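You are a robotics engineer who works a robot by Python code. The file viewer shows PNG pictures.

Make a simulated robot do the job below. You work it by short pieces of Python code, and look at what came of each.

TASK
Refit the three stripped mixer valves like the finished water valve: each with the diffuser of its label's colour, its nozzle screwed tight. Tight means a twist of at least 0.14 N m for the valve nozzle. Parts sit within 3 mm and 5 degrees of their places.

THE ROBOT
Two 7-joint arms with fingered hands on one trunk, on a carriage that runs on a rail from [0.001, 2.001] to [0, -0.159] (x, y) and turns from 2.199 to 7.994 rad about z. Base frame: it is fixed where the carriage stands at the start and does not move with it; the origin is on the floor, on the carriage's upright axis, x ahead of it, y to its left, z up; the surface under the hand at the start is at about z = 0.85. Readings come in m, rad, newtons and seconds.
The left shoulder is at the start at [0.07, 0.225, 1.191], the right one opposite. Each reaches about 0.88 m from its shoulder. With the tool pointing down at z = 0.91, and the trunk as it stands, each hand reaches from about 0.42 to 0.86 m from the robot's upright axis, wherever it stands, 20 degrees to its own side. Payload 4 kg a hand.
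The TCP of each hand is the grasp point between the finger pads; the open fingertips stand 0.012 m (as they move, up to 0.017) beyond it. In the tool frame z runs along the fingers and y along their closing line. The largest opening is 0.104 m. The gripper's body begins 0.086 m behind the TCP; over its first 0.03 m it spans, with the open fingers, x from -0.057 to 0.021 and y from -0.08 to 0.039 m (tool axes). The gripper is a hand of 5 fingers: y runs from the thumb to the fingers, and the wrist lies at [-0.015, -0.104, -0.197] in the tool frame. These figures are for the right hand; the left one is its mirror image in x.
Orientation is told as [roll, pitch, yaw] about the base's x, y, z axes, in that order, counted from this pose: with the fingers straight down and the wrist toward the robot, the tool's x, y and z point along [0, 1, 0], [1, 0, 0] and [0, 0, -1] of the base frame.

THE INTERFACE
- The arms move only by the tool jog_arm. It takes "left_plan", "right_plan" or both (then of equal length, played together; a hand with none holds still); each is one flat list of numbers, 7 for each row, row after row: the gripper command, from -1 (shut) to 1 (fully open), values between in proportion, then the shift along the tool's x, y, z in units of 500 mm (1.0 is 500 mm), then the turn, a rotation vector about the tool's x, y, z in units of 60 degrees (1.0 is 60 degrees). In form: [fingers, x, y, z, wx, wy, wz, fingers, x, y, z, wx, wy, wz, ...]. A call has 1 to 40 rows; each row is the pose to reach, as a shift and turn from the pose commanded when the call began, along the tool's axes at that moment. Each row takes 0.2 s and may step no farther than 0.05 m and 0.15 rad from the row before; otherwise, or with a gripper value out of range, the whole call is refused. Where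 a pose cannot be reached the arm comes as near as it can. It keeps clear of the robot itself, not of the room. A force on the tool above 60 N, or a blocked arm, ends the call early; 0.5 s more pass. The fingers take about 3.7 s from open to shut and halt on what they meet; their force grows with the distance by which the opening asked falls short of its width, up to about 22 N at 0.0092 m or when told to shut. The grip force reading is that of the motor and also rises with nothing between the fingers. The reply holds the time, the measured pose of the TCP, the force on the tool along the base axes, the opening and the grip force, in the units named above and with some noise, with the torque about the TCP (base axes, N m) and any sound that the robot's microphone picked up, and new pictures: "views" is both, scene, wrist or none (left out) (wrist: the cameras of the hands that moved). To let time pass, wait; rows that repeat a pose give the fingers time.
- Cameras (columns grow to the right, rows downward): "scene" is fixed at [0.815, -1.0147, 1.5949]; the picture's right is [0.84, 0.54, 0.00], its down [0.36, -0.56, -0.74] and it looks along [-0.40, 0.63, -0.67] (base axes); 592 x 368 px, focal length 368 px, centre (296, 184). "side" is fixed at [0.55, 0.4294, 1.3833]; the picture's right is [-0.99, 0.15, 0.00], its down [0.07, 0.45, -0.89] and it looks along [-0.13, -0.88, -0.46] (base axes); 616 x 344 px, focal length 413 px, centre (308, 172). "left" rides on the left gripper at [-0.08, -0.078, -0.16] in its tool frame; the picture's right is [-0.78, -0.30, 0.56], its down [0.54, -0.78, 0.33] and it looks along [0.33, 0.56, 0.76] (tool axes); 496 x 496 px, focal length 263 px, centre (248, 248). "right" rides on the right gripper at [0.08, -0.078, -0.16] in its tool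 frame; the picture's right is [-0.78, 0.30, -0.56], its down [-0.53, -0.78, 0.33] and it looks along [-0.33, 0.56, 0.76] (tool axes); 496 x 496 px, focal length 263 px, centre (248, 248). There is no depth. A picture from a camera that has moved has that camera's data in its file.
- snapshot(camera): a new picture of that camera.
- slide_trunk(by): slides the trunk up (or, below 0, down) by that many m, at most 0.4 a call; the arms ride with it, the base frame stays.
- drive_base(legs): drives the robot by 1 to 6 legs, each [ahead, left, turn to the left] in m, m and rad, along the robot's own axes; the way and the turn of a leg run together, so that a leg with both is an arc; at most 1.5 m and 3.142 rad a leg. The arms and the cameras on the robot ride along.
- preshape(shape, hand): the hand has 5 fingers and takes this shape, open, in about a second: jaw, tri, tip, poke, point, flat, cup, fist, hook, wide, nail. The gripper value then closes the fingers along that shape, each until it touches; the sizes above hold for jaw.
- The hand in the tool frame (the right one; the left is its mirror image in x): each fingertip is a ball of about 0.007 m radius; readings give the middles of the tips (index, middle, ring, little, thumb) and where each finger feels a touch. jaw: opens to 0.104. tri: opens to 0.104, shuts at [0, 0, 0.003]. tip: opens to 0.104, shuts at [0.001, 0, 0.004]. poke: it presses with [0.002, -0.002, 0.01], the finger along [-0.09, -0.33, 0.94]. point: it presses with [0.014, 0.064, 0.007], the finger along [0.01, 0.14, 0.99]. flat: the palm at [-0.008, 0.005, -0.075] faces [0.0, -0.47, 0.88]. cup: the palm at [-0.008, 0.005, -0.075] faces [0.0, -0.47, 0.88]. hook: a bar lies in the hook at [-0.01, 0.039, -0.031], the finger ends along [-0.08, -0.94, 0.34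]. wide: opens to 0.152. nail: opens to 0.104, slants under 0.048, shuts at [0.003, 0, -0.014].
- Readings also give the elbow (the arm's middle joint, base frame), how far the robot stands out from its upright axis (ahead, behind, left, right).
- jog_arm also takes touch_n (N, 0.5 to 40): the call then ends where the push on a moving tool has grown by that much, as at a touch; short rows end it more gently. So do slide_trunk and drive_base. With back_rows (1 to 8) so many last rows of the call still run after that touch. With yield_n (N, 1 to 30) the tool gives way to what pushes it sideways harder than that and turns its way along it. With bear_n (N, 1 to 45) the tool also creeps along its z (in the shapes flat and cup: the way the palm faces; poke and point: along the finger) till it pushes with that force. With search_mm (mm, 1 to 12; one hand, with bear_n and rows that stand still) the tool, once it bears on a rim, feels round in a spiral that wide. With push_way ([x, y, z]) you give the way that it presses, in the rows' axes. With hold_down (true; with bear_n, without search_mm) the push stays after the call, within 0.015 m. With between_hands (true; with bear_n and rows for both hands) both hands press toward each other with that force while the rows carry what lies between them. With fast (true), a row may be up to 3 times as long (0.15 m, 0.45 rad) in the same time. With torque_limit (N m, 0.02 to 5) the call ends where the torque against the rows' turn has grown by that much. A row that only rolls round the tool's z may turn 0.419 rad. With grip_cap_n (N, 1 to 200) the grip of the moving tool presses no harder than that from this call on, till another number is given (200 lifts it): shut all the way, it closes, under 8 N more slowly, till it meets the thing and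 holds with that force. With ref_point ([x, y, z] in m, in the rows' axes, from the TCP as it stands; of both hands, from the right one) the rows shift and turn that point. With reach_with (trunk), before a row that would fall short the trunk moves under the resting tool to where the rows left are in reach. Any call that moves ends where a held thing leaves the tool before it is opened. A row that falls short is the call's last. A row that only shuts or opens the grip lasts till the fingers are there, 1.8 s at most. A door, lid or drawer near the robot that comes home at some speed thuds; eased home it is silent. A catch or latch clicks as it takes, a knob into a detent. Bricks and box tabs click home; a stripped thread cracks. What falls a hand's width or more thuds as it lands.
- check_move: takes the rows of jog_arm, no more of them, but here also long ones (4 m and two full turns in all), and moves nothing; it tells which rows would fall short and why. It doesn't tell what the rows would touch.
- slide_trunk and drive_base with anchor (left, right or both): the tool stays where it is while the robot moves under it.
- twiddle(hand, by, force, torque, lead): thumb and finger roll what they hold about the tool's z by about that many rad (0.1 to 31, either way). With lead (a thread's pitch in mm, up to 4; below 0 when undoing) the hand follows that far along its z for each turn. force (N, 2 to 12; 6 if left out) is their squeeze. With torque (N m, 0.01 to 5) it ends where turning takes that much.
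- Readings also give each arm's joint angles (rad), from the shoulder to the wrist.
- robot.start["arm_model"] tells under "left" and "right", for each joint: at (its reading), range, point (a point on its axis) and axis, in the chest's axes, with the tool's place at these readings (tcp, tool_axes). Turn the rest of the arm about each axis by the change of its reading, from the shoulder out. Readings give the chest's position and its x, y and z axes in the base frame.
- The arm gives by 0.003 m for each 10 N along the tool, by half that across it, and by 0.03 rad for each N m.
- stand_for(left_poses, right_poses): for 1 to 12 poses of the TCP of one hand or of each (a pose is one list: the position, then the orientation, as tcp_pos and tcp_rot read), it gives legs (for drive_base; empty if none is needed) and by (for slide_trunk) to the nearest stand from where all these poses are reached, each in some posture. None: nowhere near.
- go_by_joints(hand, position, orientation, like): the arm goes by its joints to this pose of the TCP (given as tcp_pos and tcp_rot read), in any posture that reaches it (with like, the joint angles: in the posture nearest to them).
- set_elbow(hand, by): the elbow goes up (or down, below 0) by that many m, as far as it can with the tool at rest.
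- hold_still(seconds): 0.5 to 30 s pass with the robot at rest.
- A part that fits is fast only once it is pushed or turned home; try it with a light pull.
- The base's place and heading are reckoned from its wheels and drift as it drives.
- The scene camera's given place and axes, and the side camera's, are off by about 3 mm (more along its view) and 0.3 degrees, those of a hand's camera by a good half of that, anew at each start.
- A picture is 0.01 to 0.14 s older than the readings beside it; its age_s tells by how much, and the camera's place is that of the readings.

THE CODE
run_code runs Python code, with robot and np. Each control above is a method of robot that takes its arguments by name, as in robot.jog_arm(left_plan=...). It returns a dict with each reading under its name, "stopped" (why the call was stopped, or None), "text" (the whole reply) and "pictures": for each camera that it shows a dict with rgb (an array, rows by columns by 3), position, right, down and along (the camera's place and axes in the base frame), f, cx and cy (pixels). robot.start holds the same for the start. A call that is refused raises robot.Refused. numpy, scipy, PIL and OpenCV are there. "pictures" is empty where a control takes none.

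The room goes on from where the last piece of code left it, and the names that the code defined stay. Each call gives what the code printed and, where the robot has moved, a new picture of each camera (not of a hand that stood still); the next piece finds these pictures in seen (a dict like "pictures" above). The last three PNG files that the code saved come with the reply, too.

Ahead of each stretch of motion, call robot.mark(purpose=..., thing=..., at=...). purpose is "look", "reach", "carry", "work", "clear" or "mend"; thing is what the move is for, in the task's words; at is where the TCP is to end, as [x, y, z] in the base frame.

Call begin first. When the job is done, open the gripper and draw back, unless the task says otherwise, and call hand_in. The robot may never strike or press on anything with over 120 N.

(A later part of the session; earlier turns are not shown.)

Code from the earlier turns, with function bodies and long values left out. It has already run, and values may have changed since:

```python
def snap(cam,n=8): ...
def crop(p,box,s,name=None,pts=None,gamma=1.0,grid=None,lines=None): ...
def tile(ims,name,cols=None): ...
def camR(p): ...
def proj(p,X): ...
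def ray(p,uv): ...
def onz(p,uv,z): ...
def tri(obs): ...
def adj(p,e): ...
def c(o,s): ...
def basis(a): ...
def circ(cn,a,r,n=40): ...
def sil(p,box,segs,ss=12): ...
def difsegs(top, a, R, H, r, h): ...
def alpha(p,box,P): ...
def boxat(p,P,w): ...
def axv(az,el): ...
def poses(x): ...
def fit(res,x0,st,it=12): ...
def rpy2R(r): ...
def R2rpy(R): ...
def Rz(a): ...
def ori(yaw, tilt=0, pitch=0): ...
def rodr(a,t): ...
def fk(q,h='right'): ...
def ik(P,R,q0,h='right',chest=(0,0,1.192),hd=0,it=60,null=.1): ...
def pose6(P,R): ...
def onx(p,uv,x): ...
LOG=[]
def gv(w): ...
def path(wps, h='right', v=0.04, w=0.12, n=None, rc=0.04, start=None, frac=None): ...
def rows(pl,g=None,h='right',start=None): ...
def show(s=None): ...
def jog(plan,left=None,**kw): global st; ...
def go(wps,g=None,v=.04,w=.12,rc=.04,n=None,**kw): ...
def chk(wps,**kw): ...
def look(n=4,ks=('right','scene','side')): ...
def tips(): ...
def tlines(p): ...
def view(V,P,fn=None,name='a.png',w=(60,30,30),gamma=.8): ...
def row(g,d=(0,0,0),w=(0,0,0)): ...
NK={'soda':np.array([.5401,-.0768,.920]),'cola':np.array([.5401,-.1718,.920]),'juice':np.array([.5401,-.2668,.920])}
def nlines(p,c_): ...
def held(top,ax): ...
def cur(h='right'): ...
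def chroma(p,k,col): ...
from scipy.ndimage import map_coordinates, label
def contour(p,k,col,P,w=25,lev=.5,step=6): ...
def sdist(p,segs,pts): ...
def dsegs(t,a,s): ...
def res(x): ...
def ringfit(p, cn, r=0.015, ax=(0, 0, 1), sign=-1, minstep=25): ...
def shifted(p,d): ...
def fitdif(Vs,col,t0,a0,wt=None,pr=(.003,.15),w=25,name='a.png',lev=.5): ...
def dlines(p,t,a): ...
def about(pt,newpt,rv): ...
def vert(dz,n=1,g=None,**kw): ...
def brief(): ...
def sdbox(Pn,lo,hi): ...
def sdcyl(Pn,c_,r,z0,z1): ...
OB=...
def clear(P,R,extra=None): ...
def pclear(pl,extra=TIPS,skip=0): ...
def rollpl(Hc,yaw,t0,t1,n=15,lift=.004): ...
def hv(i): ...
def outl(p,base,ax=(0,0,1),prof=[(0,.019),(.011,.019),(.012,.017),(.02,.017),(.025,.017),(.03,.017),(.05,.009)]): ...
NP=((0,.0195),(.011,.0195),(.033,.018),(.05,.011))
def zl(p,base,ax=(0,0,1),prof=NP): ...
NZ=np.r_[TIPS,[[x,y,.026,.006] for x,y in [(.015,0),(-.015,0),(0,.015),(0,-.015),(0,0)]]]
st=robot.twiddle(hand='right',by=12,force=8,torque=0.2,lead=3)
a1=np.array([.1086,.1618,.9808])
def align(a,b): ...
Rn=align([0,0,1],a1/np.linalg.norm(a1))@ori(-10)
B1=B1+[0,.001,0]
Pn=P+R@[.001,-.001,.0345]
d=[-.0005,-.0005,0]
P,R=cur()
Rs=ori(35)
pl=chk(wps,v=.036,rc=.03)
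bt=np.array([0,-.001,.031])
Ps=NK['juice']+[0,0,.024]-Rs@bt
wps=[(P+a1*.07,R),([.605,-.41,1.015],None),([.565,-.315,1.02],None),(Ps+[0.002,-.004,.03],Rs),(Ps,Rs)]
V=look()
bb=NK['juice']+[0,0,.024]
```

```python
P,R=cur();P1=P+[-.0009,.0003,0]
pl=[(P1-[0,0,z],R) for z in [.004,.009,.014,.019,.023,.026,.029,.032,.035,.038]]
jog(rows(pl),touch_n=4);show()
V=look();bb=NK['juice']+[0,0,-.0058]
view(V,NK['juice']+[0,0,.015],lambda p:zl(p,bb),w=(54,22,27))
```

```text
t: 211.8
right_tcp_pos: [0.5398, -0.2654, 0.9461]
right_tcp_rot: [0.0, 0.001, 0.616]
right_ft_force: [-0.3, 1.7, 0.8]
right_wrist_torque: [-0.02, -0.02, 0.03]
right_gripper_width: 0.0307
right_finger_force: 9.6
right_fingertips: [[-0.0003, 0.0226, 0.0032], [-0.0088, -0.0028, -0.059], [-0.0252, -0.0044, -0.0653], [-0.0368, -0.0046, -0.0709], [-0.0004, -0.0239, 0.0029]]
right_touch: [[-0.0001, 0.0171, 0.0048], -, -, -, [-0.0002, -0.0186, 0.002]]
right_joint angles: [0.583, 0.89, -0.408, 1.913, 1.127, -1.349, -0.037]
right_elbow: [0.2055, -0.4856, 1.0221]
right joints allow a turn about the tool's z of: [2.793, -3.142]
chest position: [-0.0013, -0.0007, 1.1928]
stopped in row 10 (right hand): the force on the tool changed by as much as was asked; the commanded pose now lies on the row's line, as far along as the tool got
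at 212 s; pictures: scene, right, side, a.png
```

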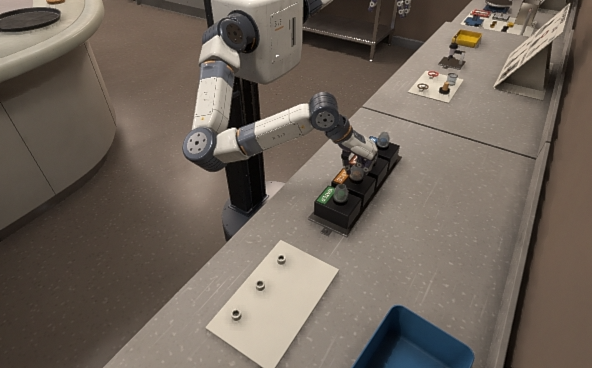

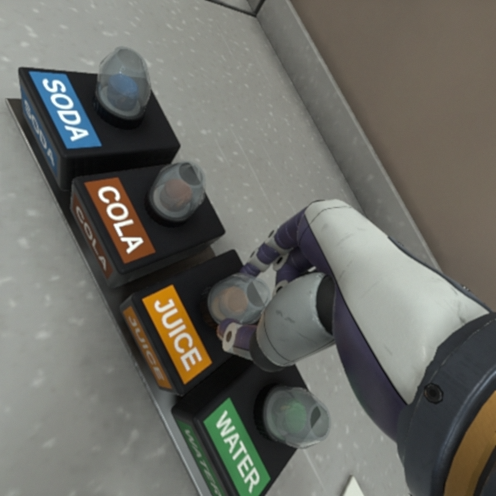

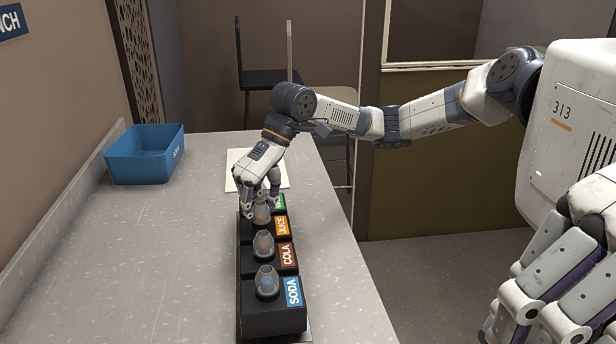

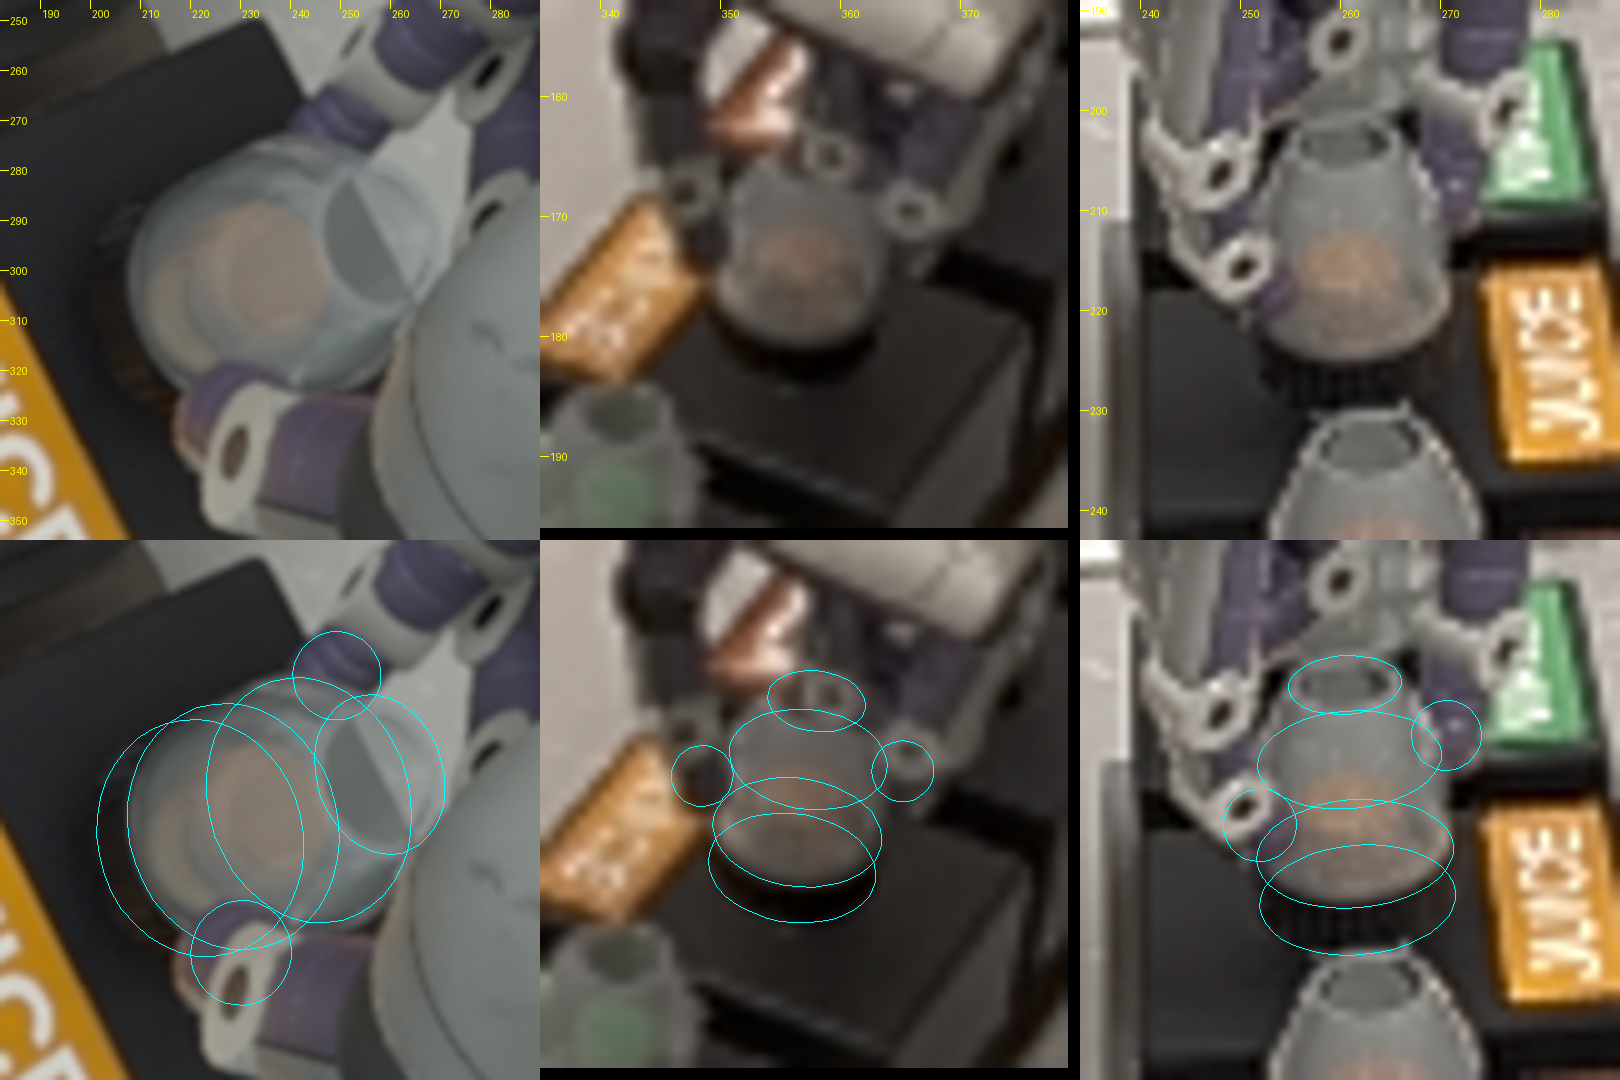

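```python
robot.mark(purpose='work',thing='valve nozzle on the juice valve',at=[float(x) for x in cur()[0]-[0,0,.004]])
st=robot.twiddle(hand='right',by=12,force=8,torque=0.2,lead=3);LOG.append(st);show()
V=look();view(V,NK['juice']+[0,0,.015],lambda p:zl(p,NK['juice']-[0,0,.0095]),w=(54,22,27))
```

```text
t: 248.2
right_tcp_pos: [0.542, -0.2654, 0.9399]
right_tcp_rot: [0.004, -0.006, 0.103]
right_ft_force: [0.7, 0.8, 0.1]
right_mean force: [0.16, -0.12, 0.58]
right_wrist_torque: [-0.02, 0.04, -0.02]
right_gripper_width: 0.0398
right_finger_force: 0.0
right_fingertips: [[-0.0004, 0.0274, 0.0036], [-0.0089, -0.0039, -0.0488], [-0.0249, -0.0068, -0.0555], [-0.0366, -0.0086, -0.0625], [0.0006, -0.0287, 0.0029]]
right_joint angles: [0.548, 0.834, -0.436, 2.047, 0.73, -1.482, 0.552]
right_elbow: [0.2088, -0.4718, 1.0047]
chest position: [-0.0009, -0.001, 1.1928]
fingers rolled: 8.081
strokes: 13
stopped: the twist at the wrist rose to the torque asked for
at 248 s; pictures: scene, right, side, a.png
```

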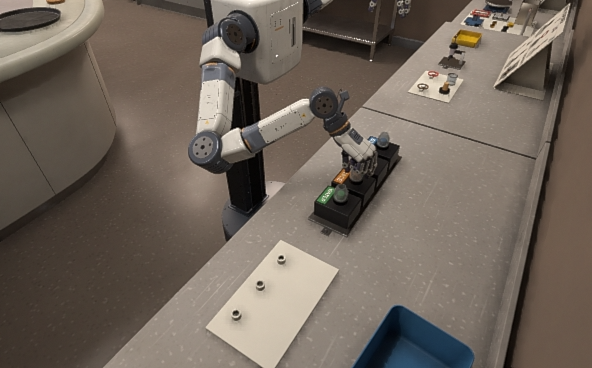

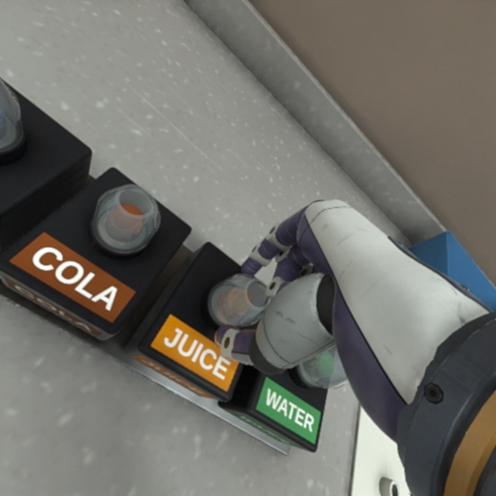

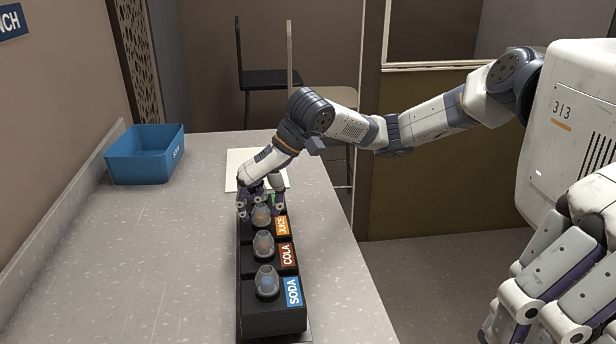

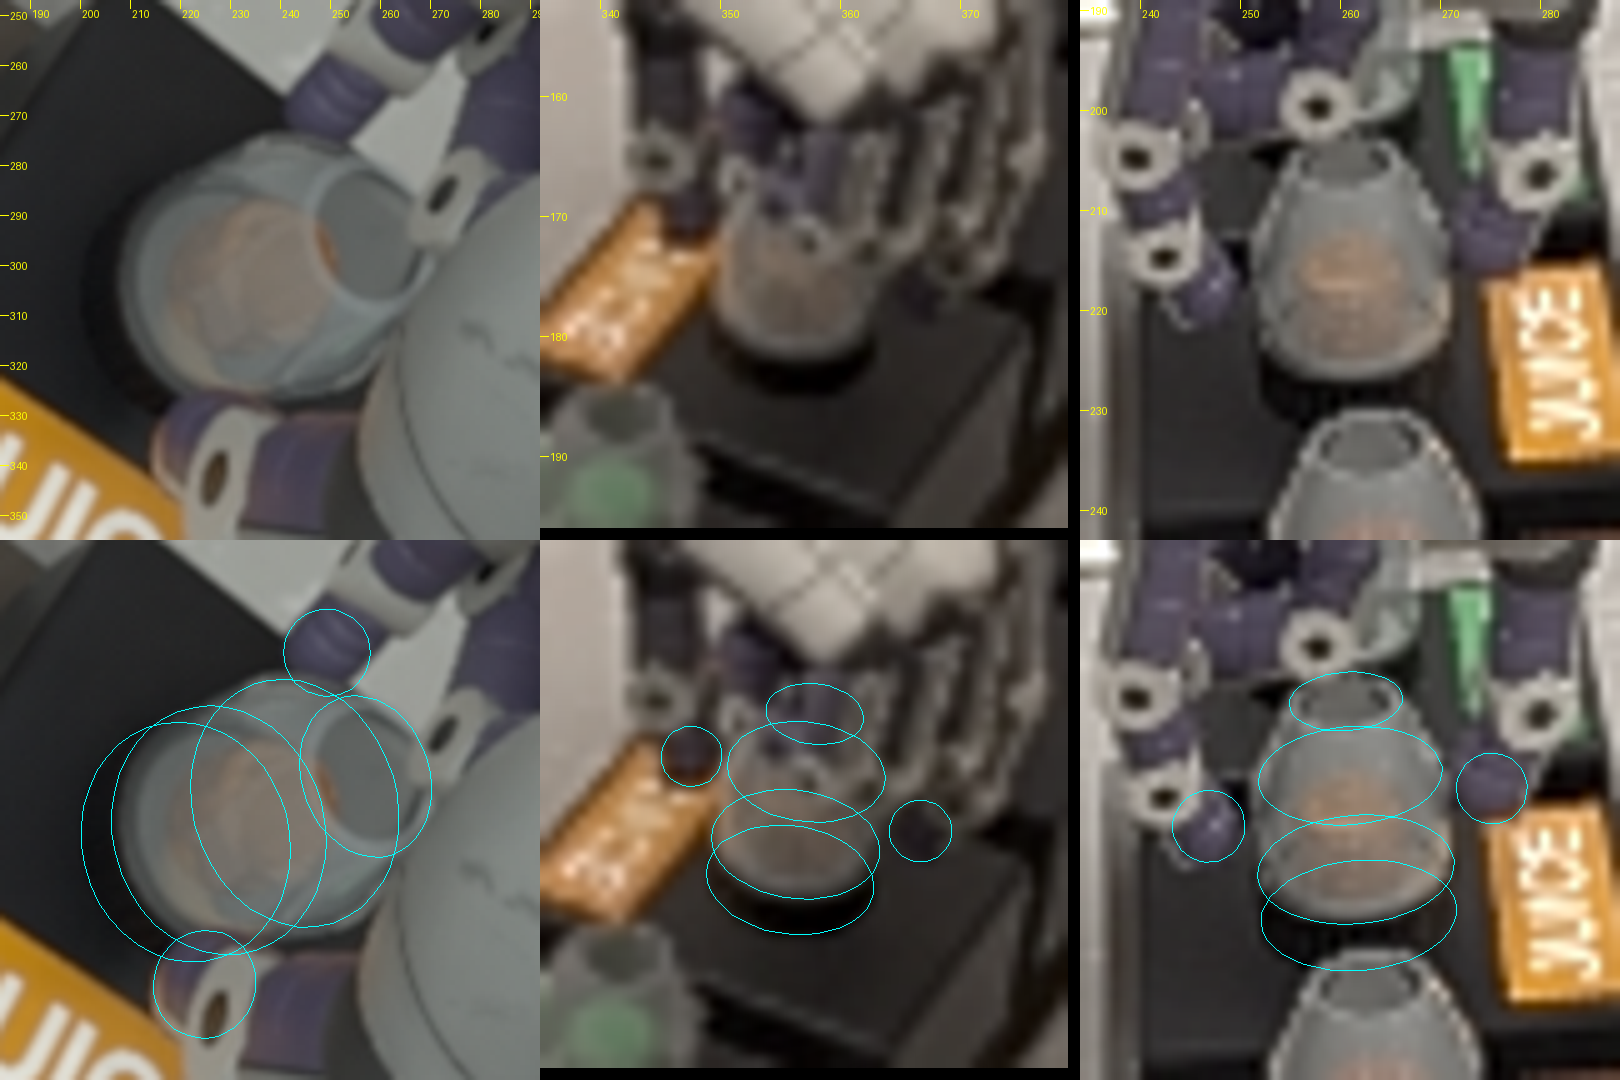

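```python
Va=V
robot.mark(purpose='work',thing='valve nozzle on the juice valve',at=[float(x) for x in cur()[0]])
jog(row(-1),grip_cap_n=20);brief()
Vb=look(8)
pl=[]
for i in range(1,13): pl+=row(-1,w=(0,0,.03*i))
jog(pl,torque_limit=0.16);brief();print(st['text'].split('\n')[-2:])
Vc=look(8)
def unwrap(p,cn,r=.0195):
    th=np.radians(np.arange(120,230,.125));zs=np.linspace(.009,.002,50)
    Pp=np.array(cn)+np.stack([r*np.cos(th)[None]+0*zs[:,None],r*np.sin(th)[None]+0*zs[:,None],zs[:,None]+0*th[None]],-1)
    uv=proj(p,Pp);return map_coordinates(np.asarray(p['rgb'],float).mean(2),[uv[...,1]-.5,uv[...,0]-.5],order=3)
ims=[]
for W in (Vb,Vc):
    for k,w_ in (('right',45),('side',18)):
        p=dict(W[k]);p['rgb']=np.clip(p['rgb']*2.5,0,255)
        ims.append(crop(p,tuple(boxat(p,NK['juice'],w_)),360//w_,gamma=.7))
tile(ims,'a.png',2)
```

```text
t 249.6 P [ 0.5413 -0.2642  0.9401] rot [0.003, -0.006, 0.103] F [0.2, -0.7, 1.0] [-0.19, -0.4, -0.09] T [0.0, 0.03, 0.06] w 0.0271 19.8 [[-0.0007, 0.0163, 0.0041], None, None, None, [-0.0013, -0.0195, 0.003]] heard None | None
t 251.4 P [ 0.5414 -0.2649  0.9403] rot [0.011, -0.009, 0.002] F [0.5, 1.7, -0.4] None T [-0.03, -0.02, 0.28] w 0.0265 20.3 [[-0.0011, 0.0172, 0.0037], None, None, None, [-0.0007, -0.0204, 0.0032]] heard None | stopped in row 5 (right hand): the torque grew by the amount asked; the commanded pose is now the measured one
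['chest axes: [[1.0, 0.0, -0.0001], [0.0, 1.0, -0.0001], [0.0001, 0.0001, 1.0]]', 'stopped in row 5 (right hand): the torque grew by the amount asked; the commanded pose is now the measured one']
at 251 s; pictures: scene, right, side, a.png
```

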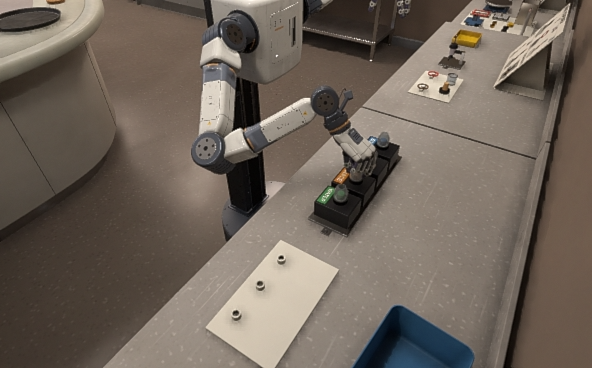

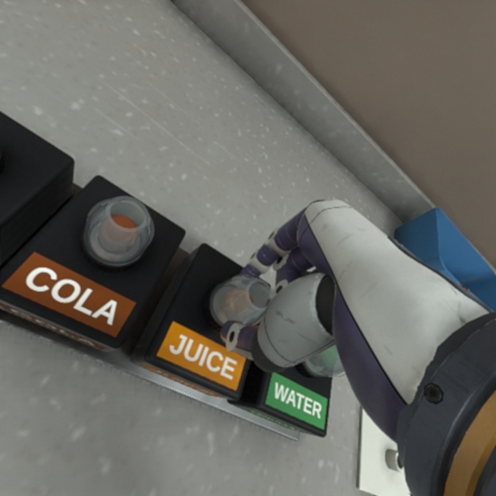

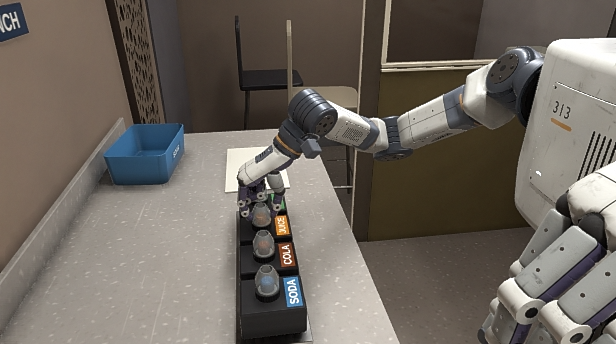

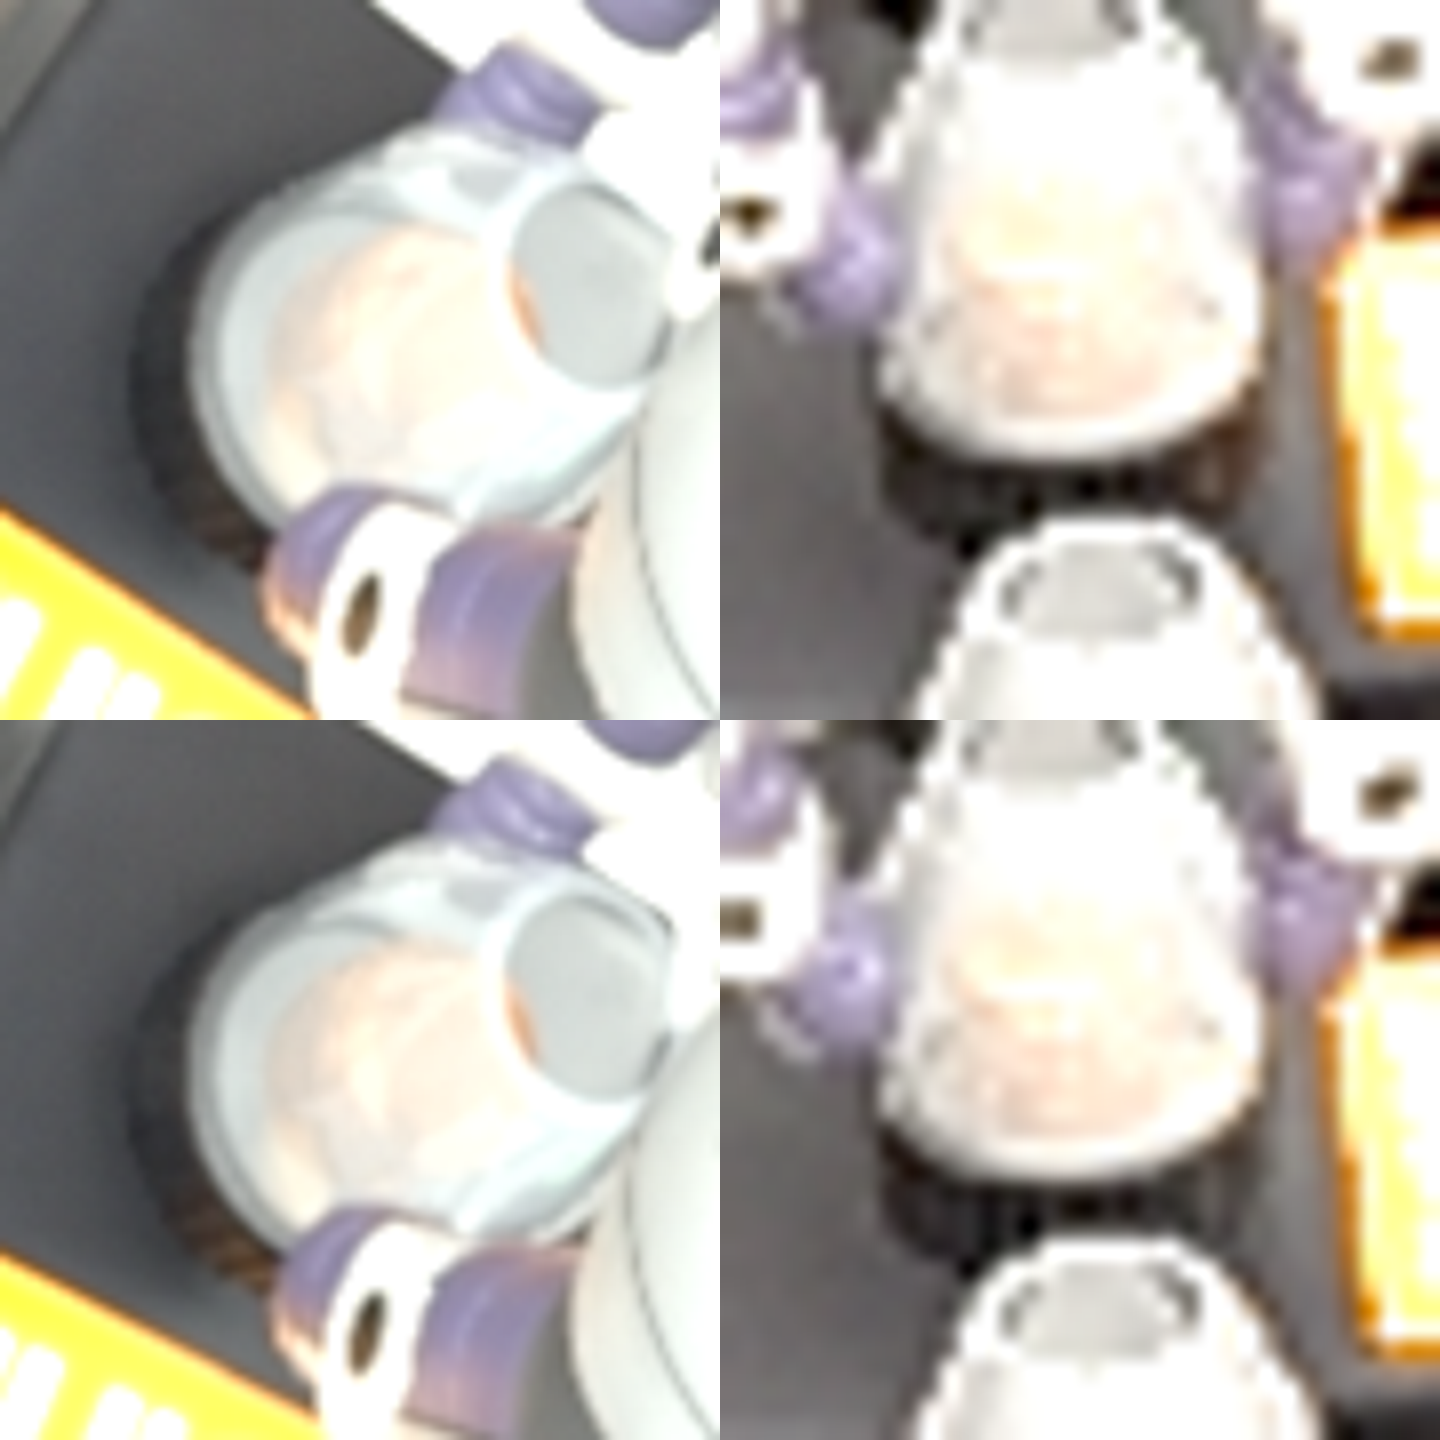

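```python
P,R=cur()
robot.mark(purpose='clear',thing='valve nozzle on the juice valve',at=[0.44,-0.40,1.14])
jog(row(gv(.048)),grip_cap_n=200);brief()
assert st['right_gripper_width']>.04
P,R=cur()
go([(P+[0,0,.075],R),([.44,-.40,1.14],ori(0))],g=1.0,v=.033,rc=.03);show()
V=look()
print([(s['t'],s.get('heard')) for s in LOG if s.get('heard')])
ims=[]
for k in ['side','scene']:
    for y in [-.0768,-.1718,-.2668,-.3618]:
        P_=[.5401,y,.9105];w_=22 if k=='side' else 16
        ims.append(crop(V[k],tuple(boxat(V[k],np.array(P_)+[0,0,.025],w_)),200//w_,gamma=.7,lines=zl(V[k],P_,prof=(NP[0],NP[3]))))
tile(ims,'b.png',4)
crop(V['right'],(0,100,260,360),4,'a.png',gamma=.8)
```

```text
t 253.0 P [ 0.5411 -0.2655  0.9404] rot [0.009, -0.007, -0.004] F [0.0, 0.0, 1.1] [0.14, 0.64, -0.27] T [0.0, 0.05, 0.0] w 0.0477 0.2 None heard None | None
t: 255.9
right_tcp_pos: [0.439, -0.3997, 1.1401]
right_tcp_rot: [0.003, -0.003, -0.006]
right_ft_force: [-0.3, -0.5, -0.4]
right_wrist_torque: [-0.01, -0.02, 0.02]
right_gripper_width: 0.1016
right_finger_force: 0.1
right_fingertips: [[-0.0007, 0.0572, 0.0027], [-0.0094, -0.0027, -0.047], [-0.0248, -0.0071, -0.0546], [-0.0364, -0.0074, -0.0622], [0.0002, -0.0592, 0.0022]]
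right_joint angles: [0.532, 1.323, 0.117, 2.129, 1.361, -1.7, 0.522]
right_elbow: [0.1271, -0.5554, 1.137]
right joints allow a turn about the tool's z of: [0.698, -1.92]
chest position: [0.0001, -0.0006, 1.1951]
[(13.4, 'snap'), (45.3, 'snap'), (76.7, 'snap')]
at 256 s; pictures: scene, right, side, b.png, a.png
```

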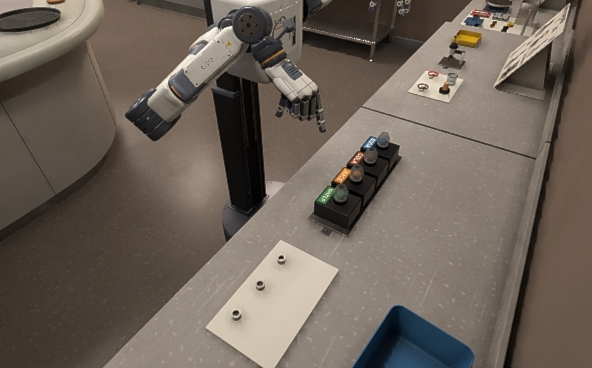

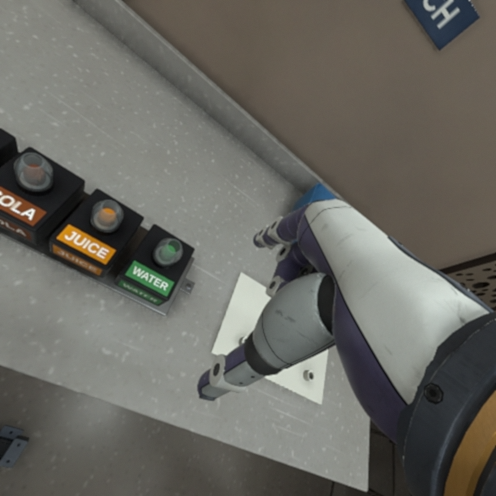

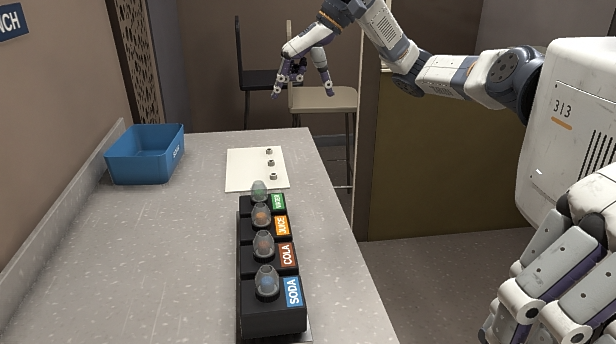

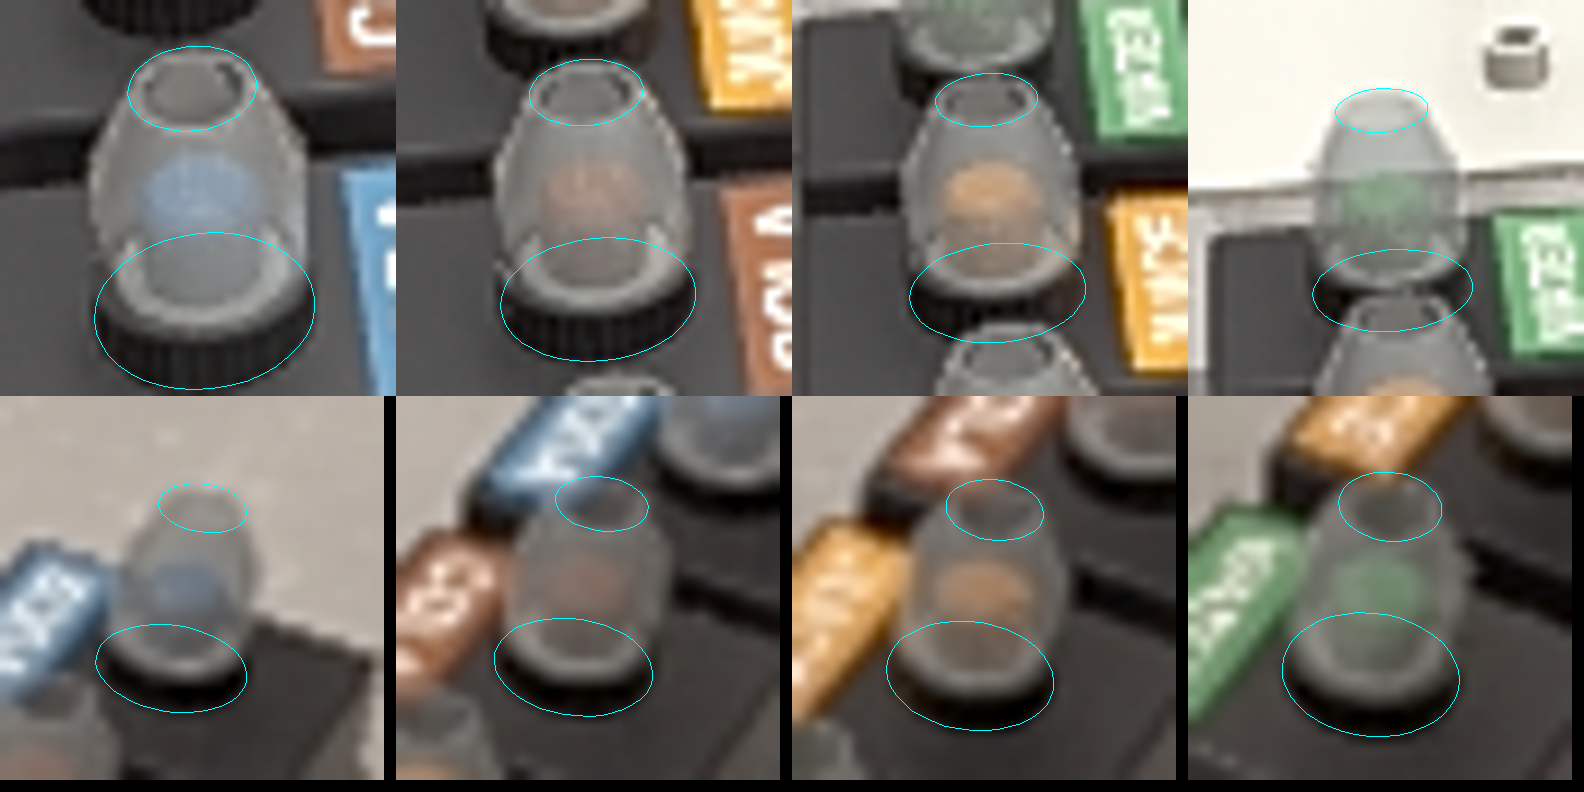

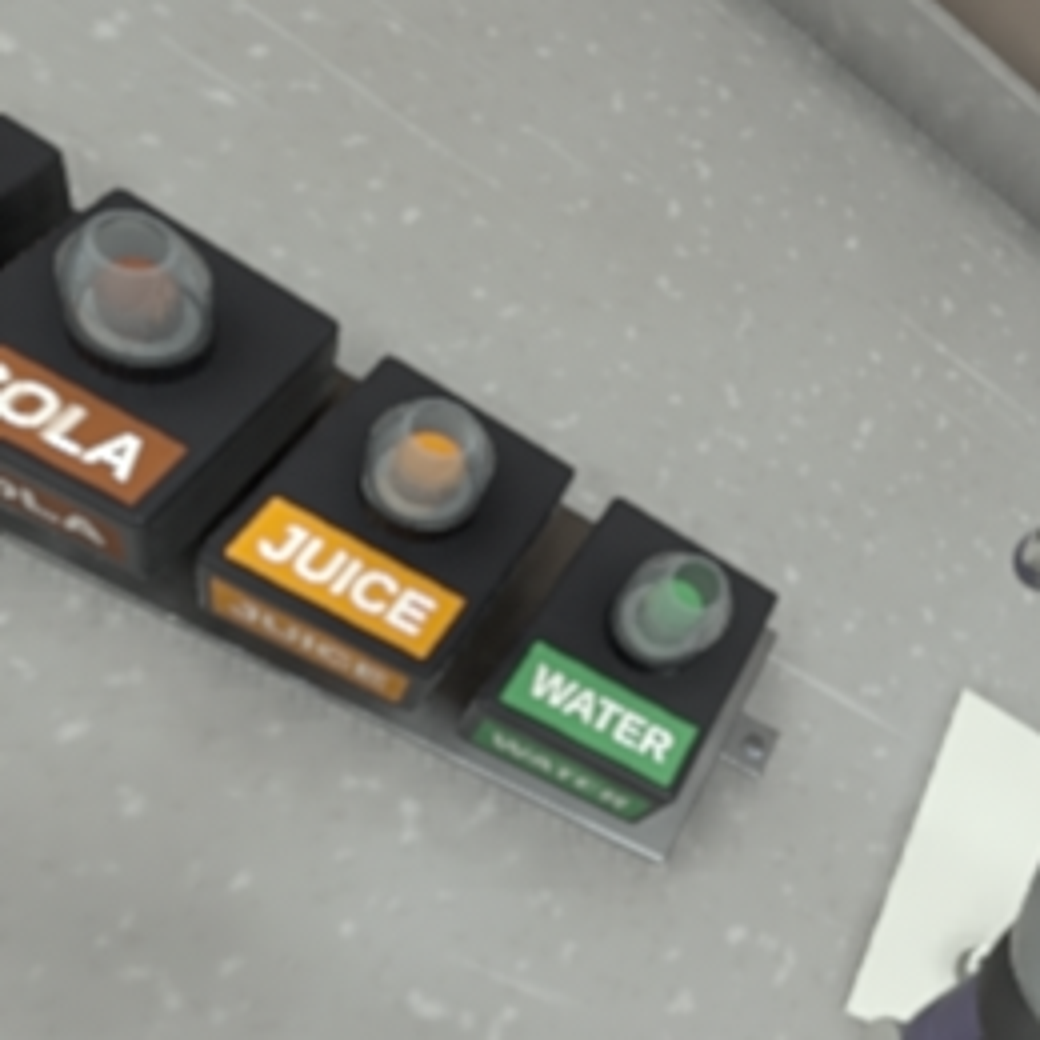

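Request:
hand_in()

```text
Handed in.
```

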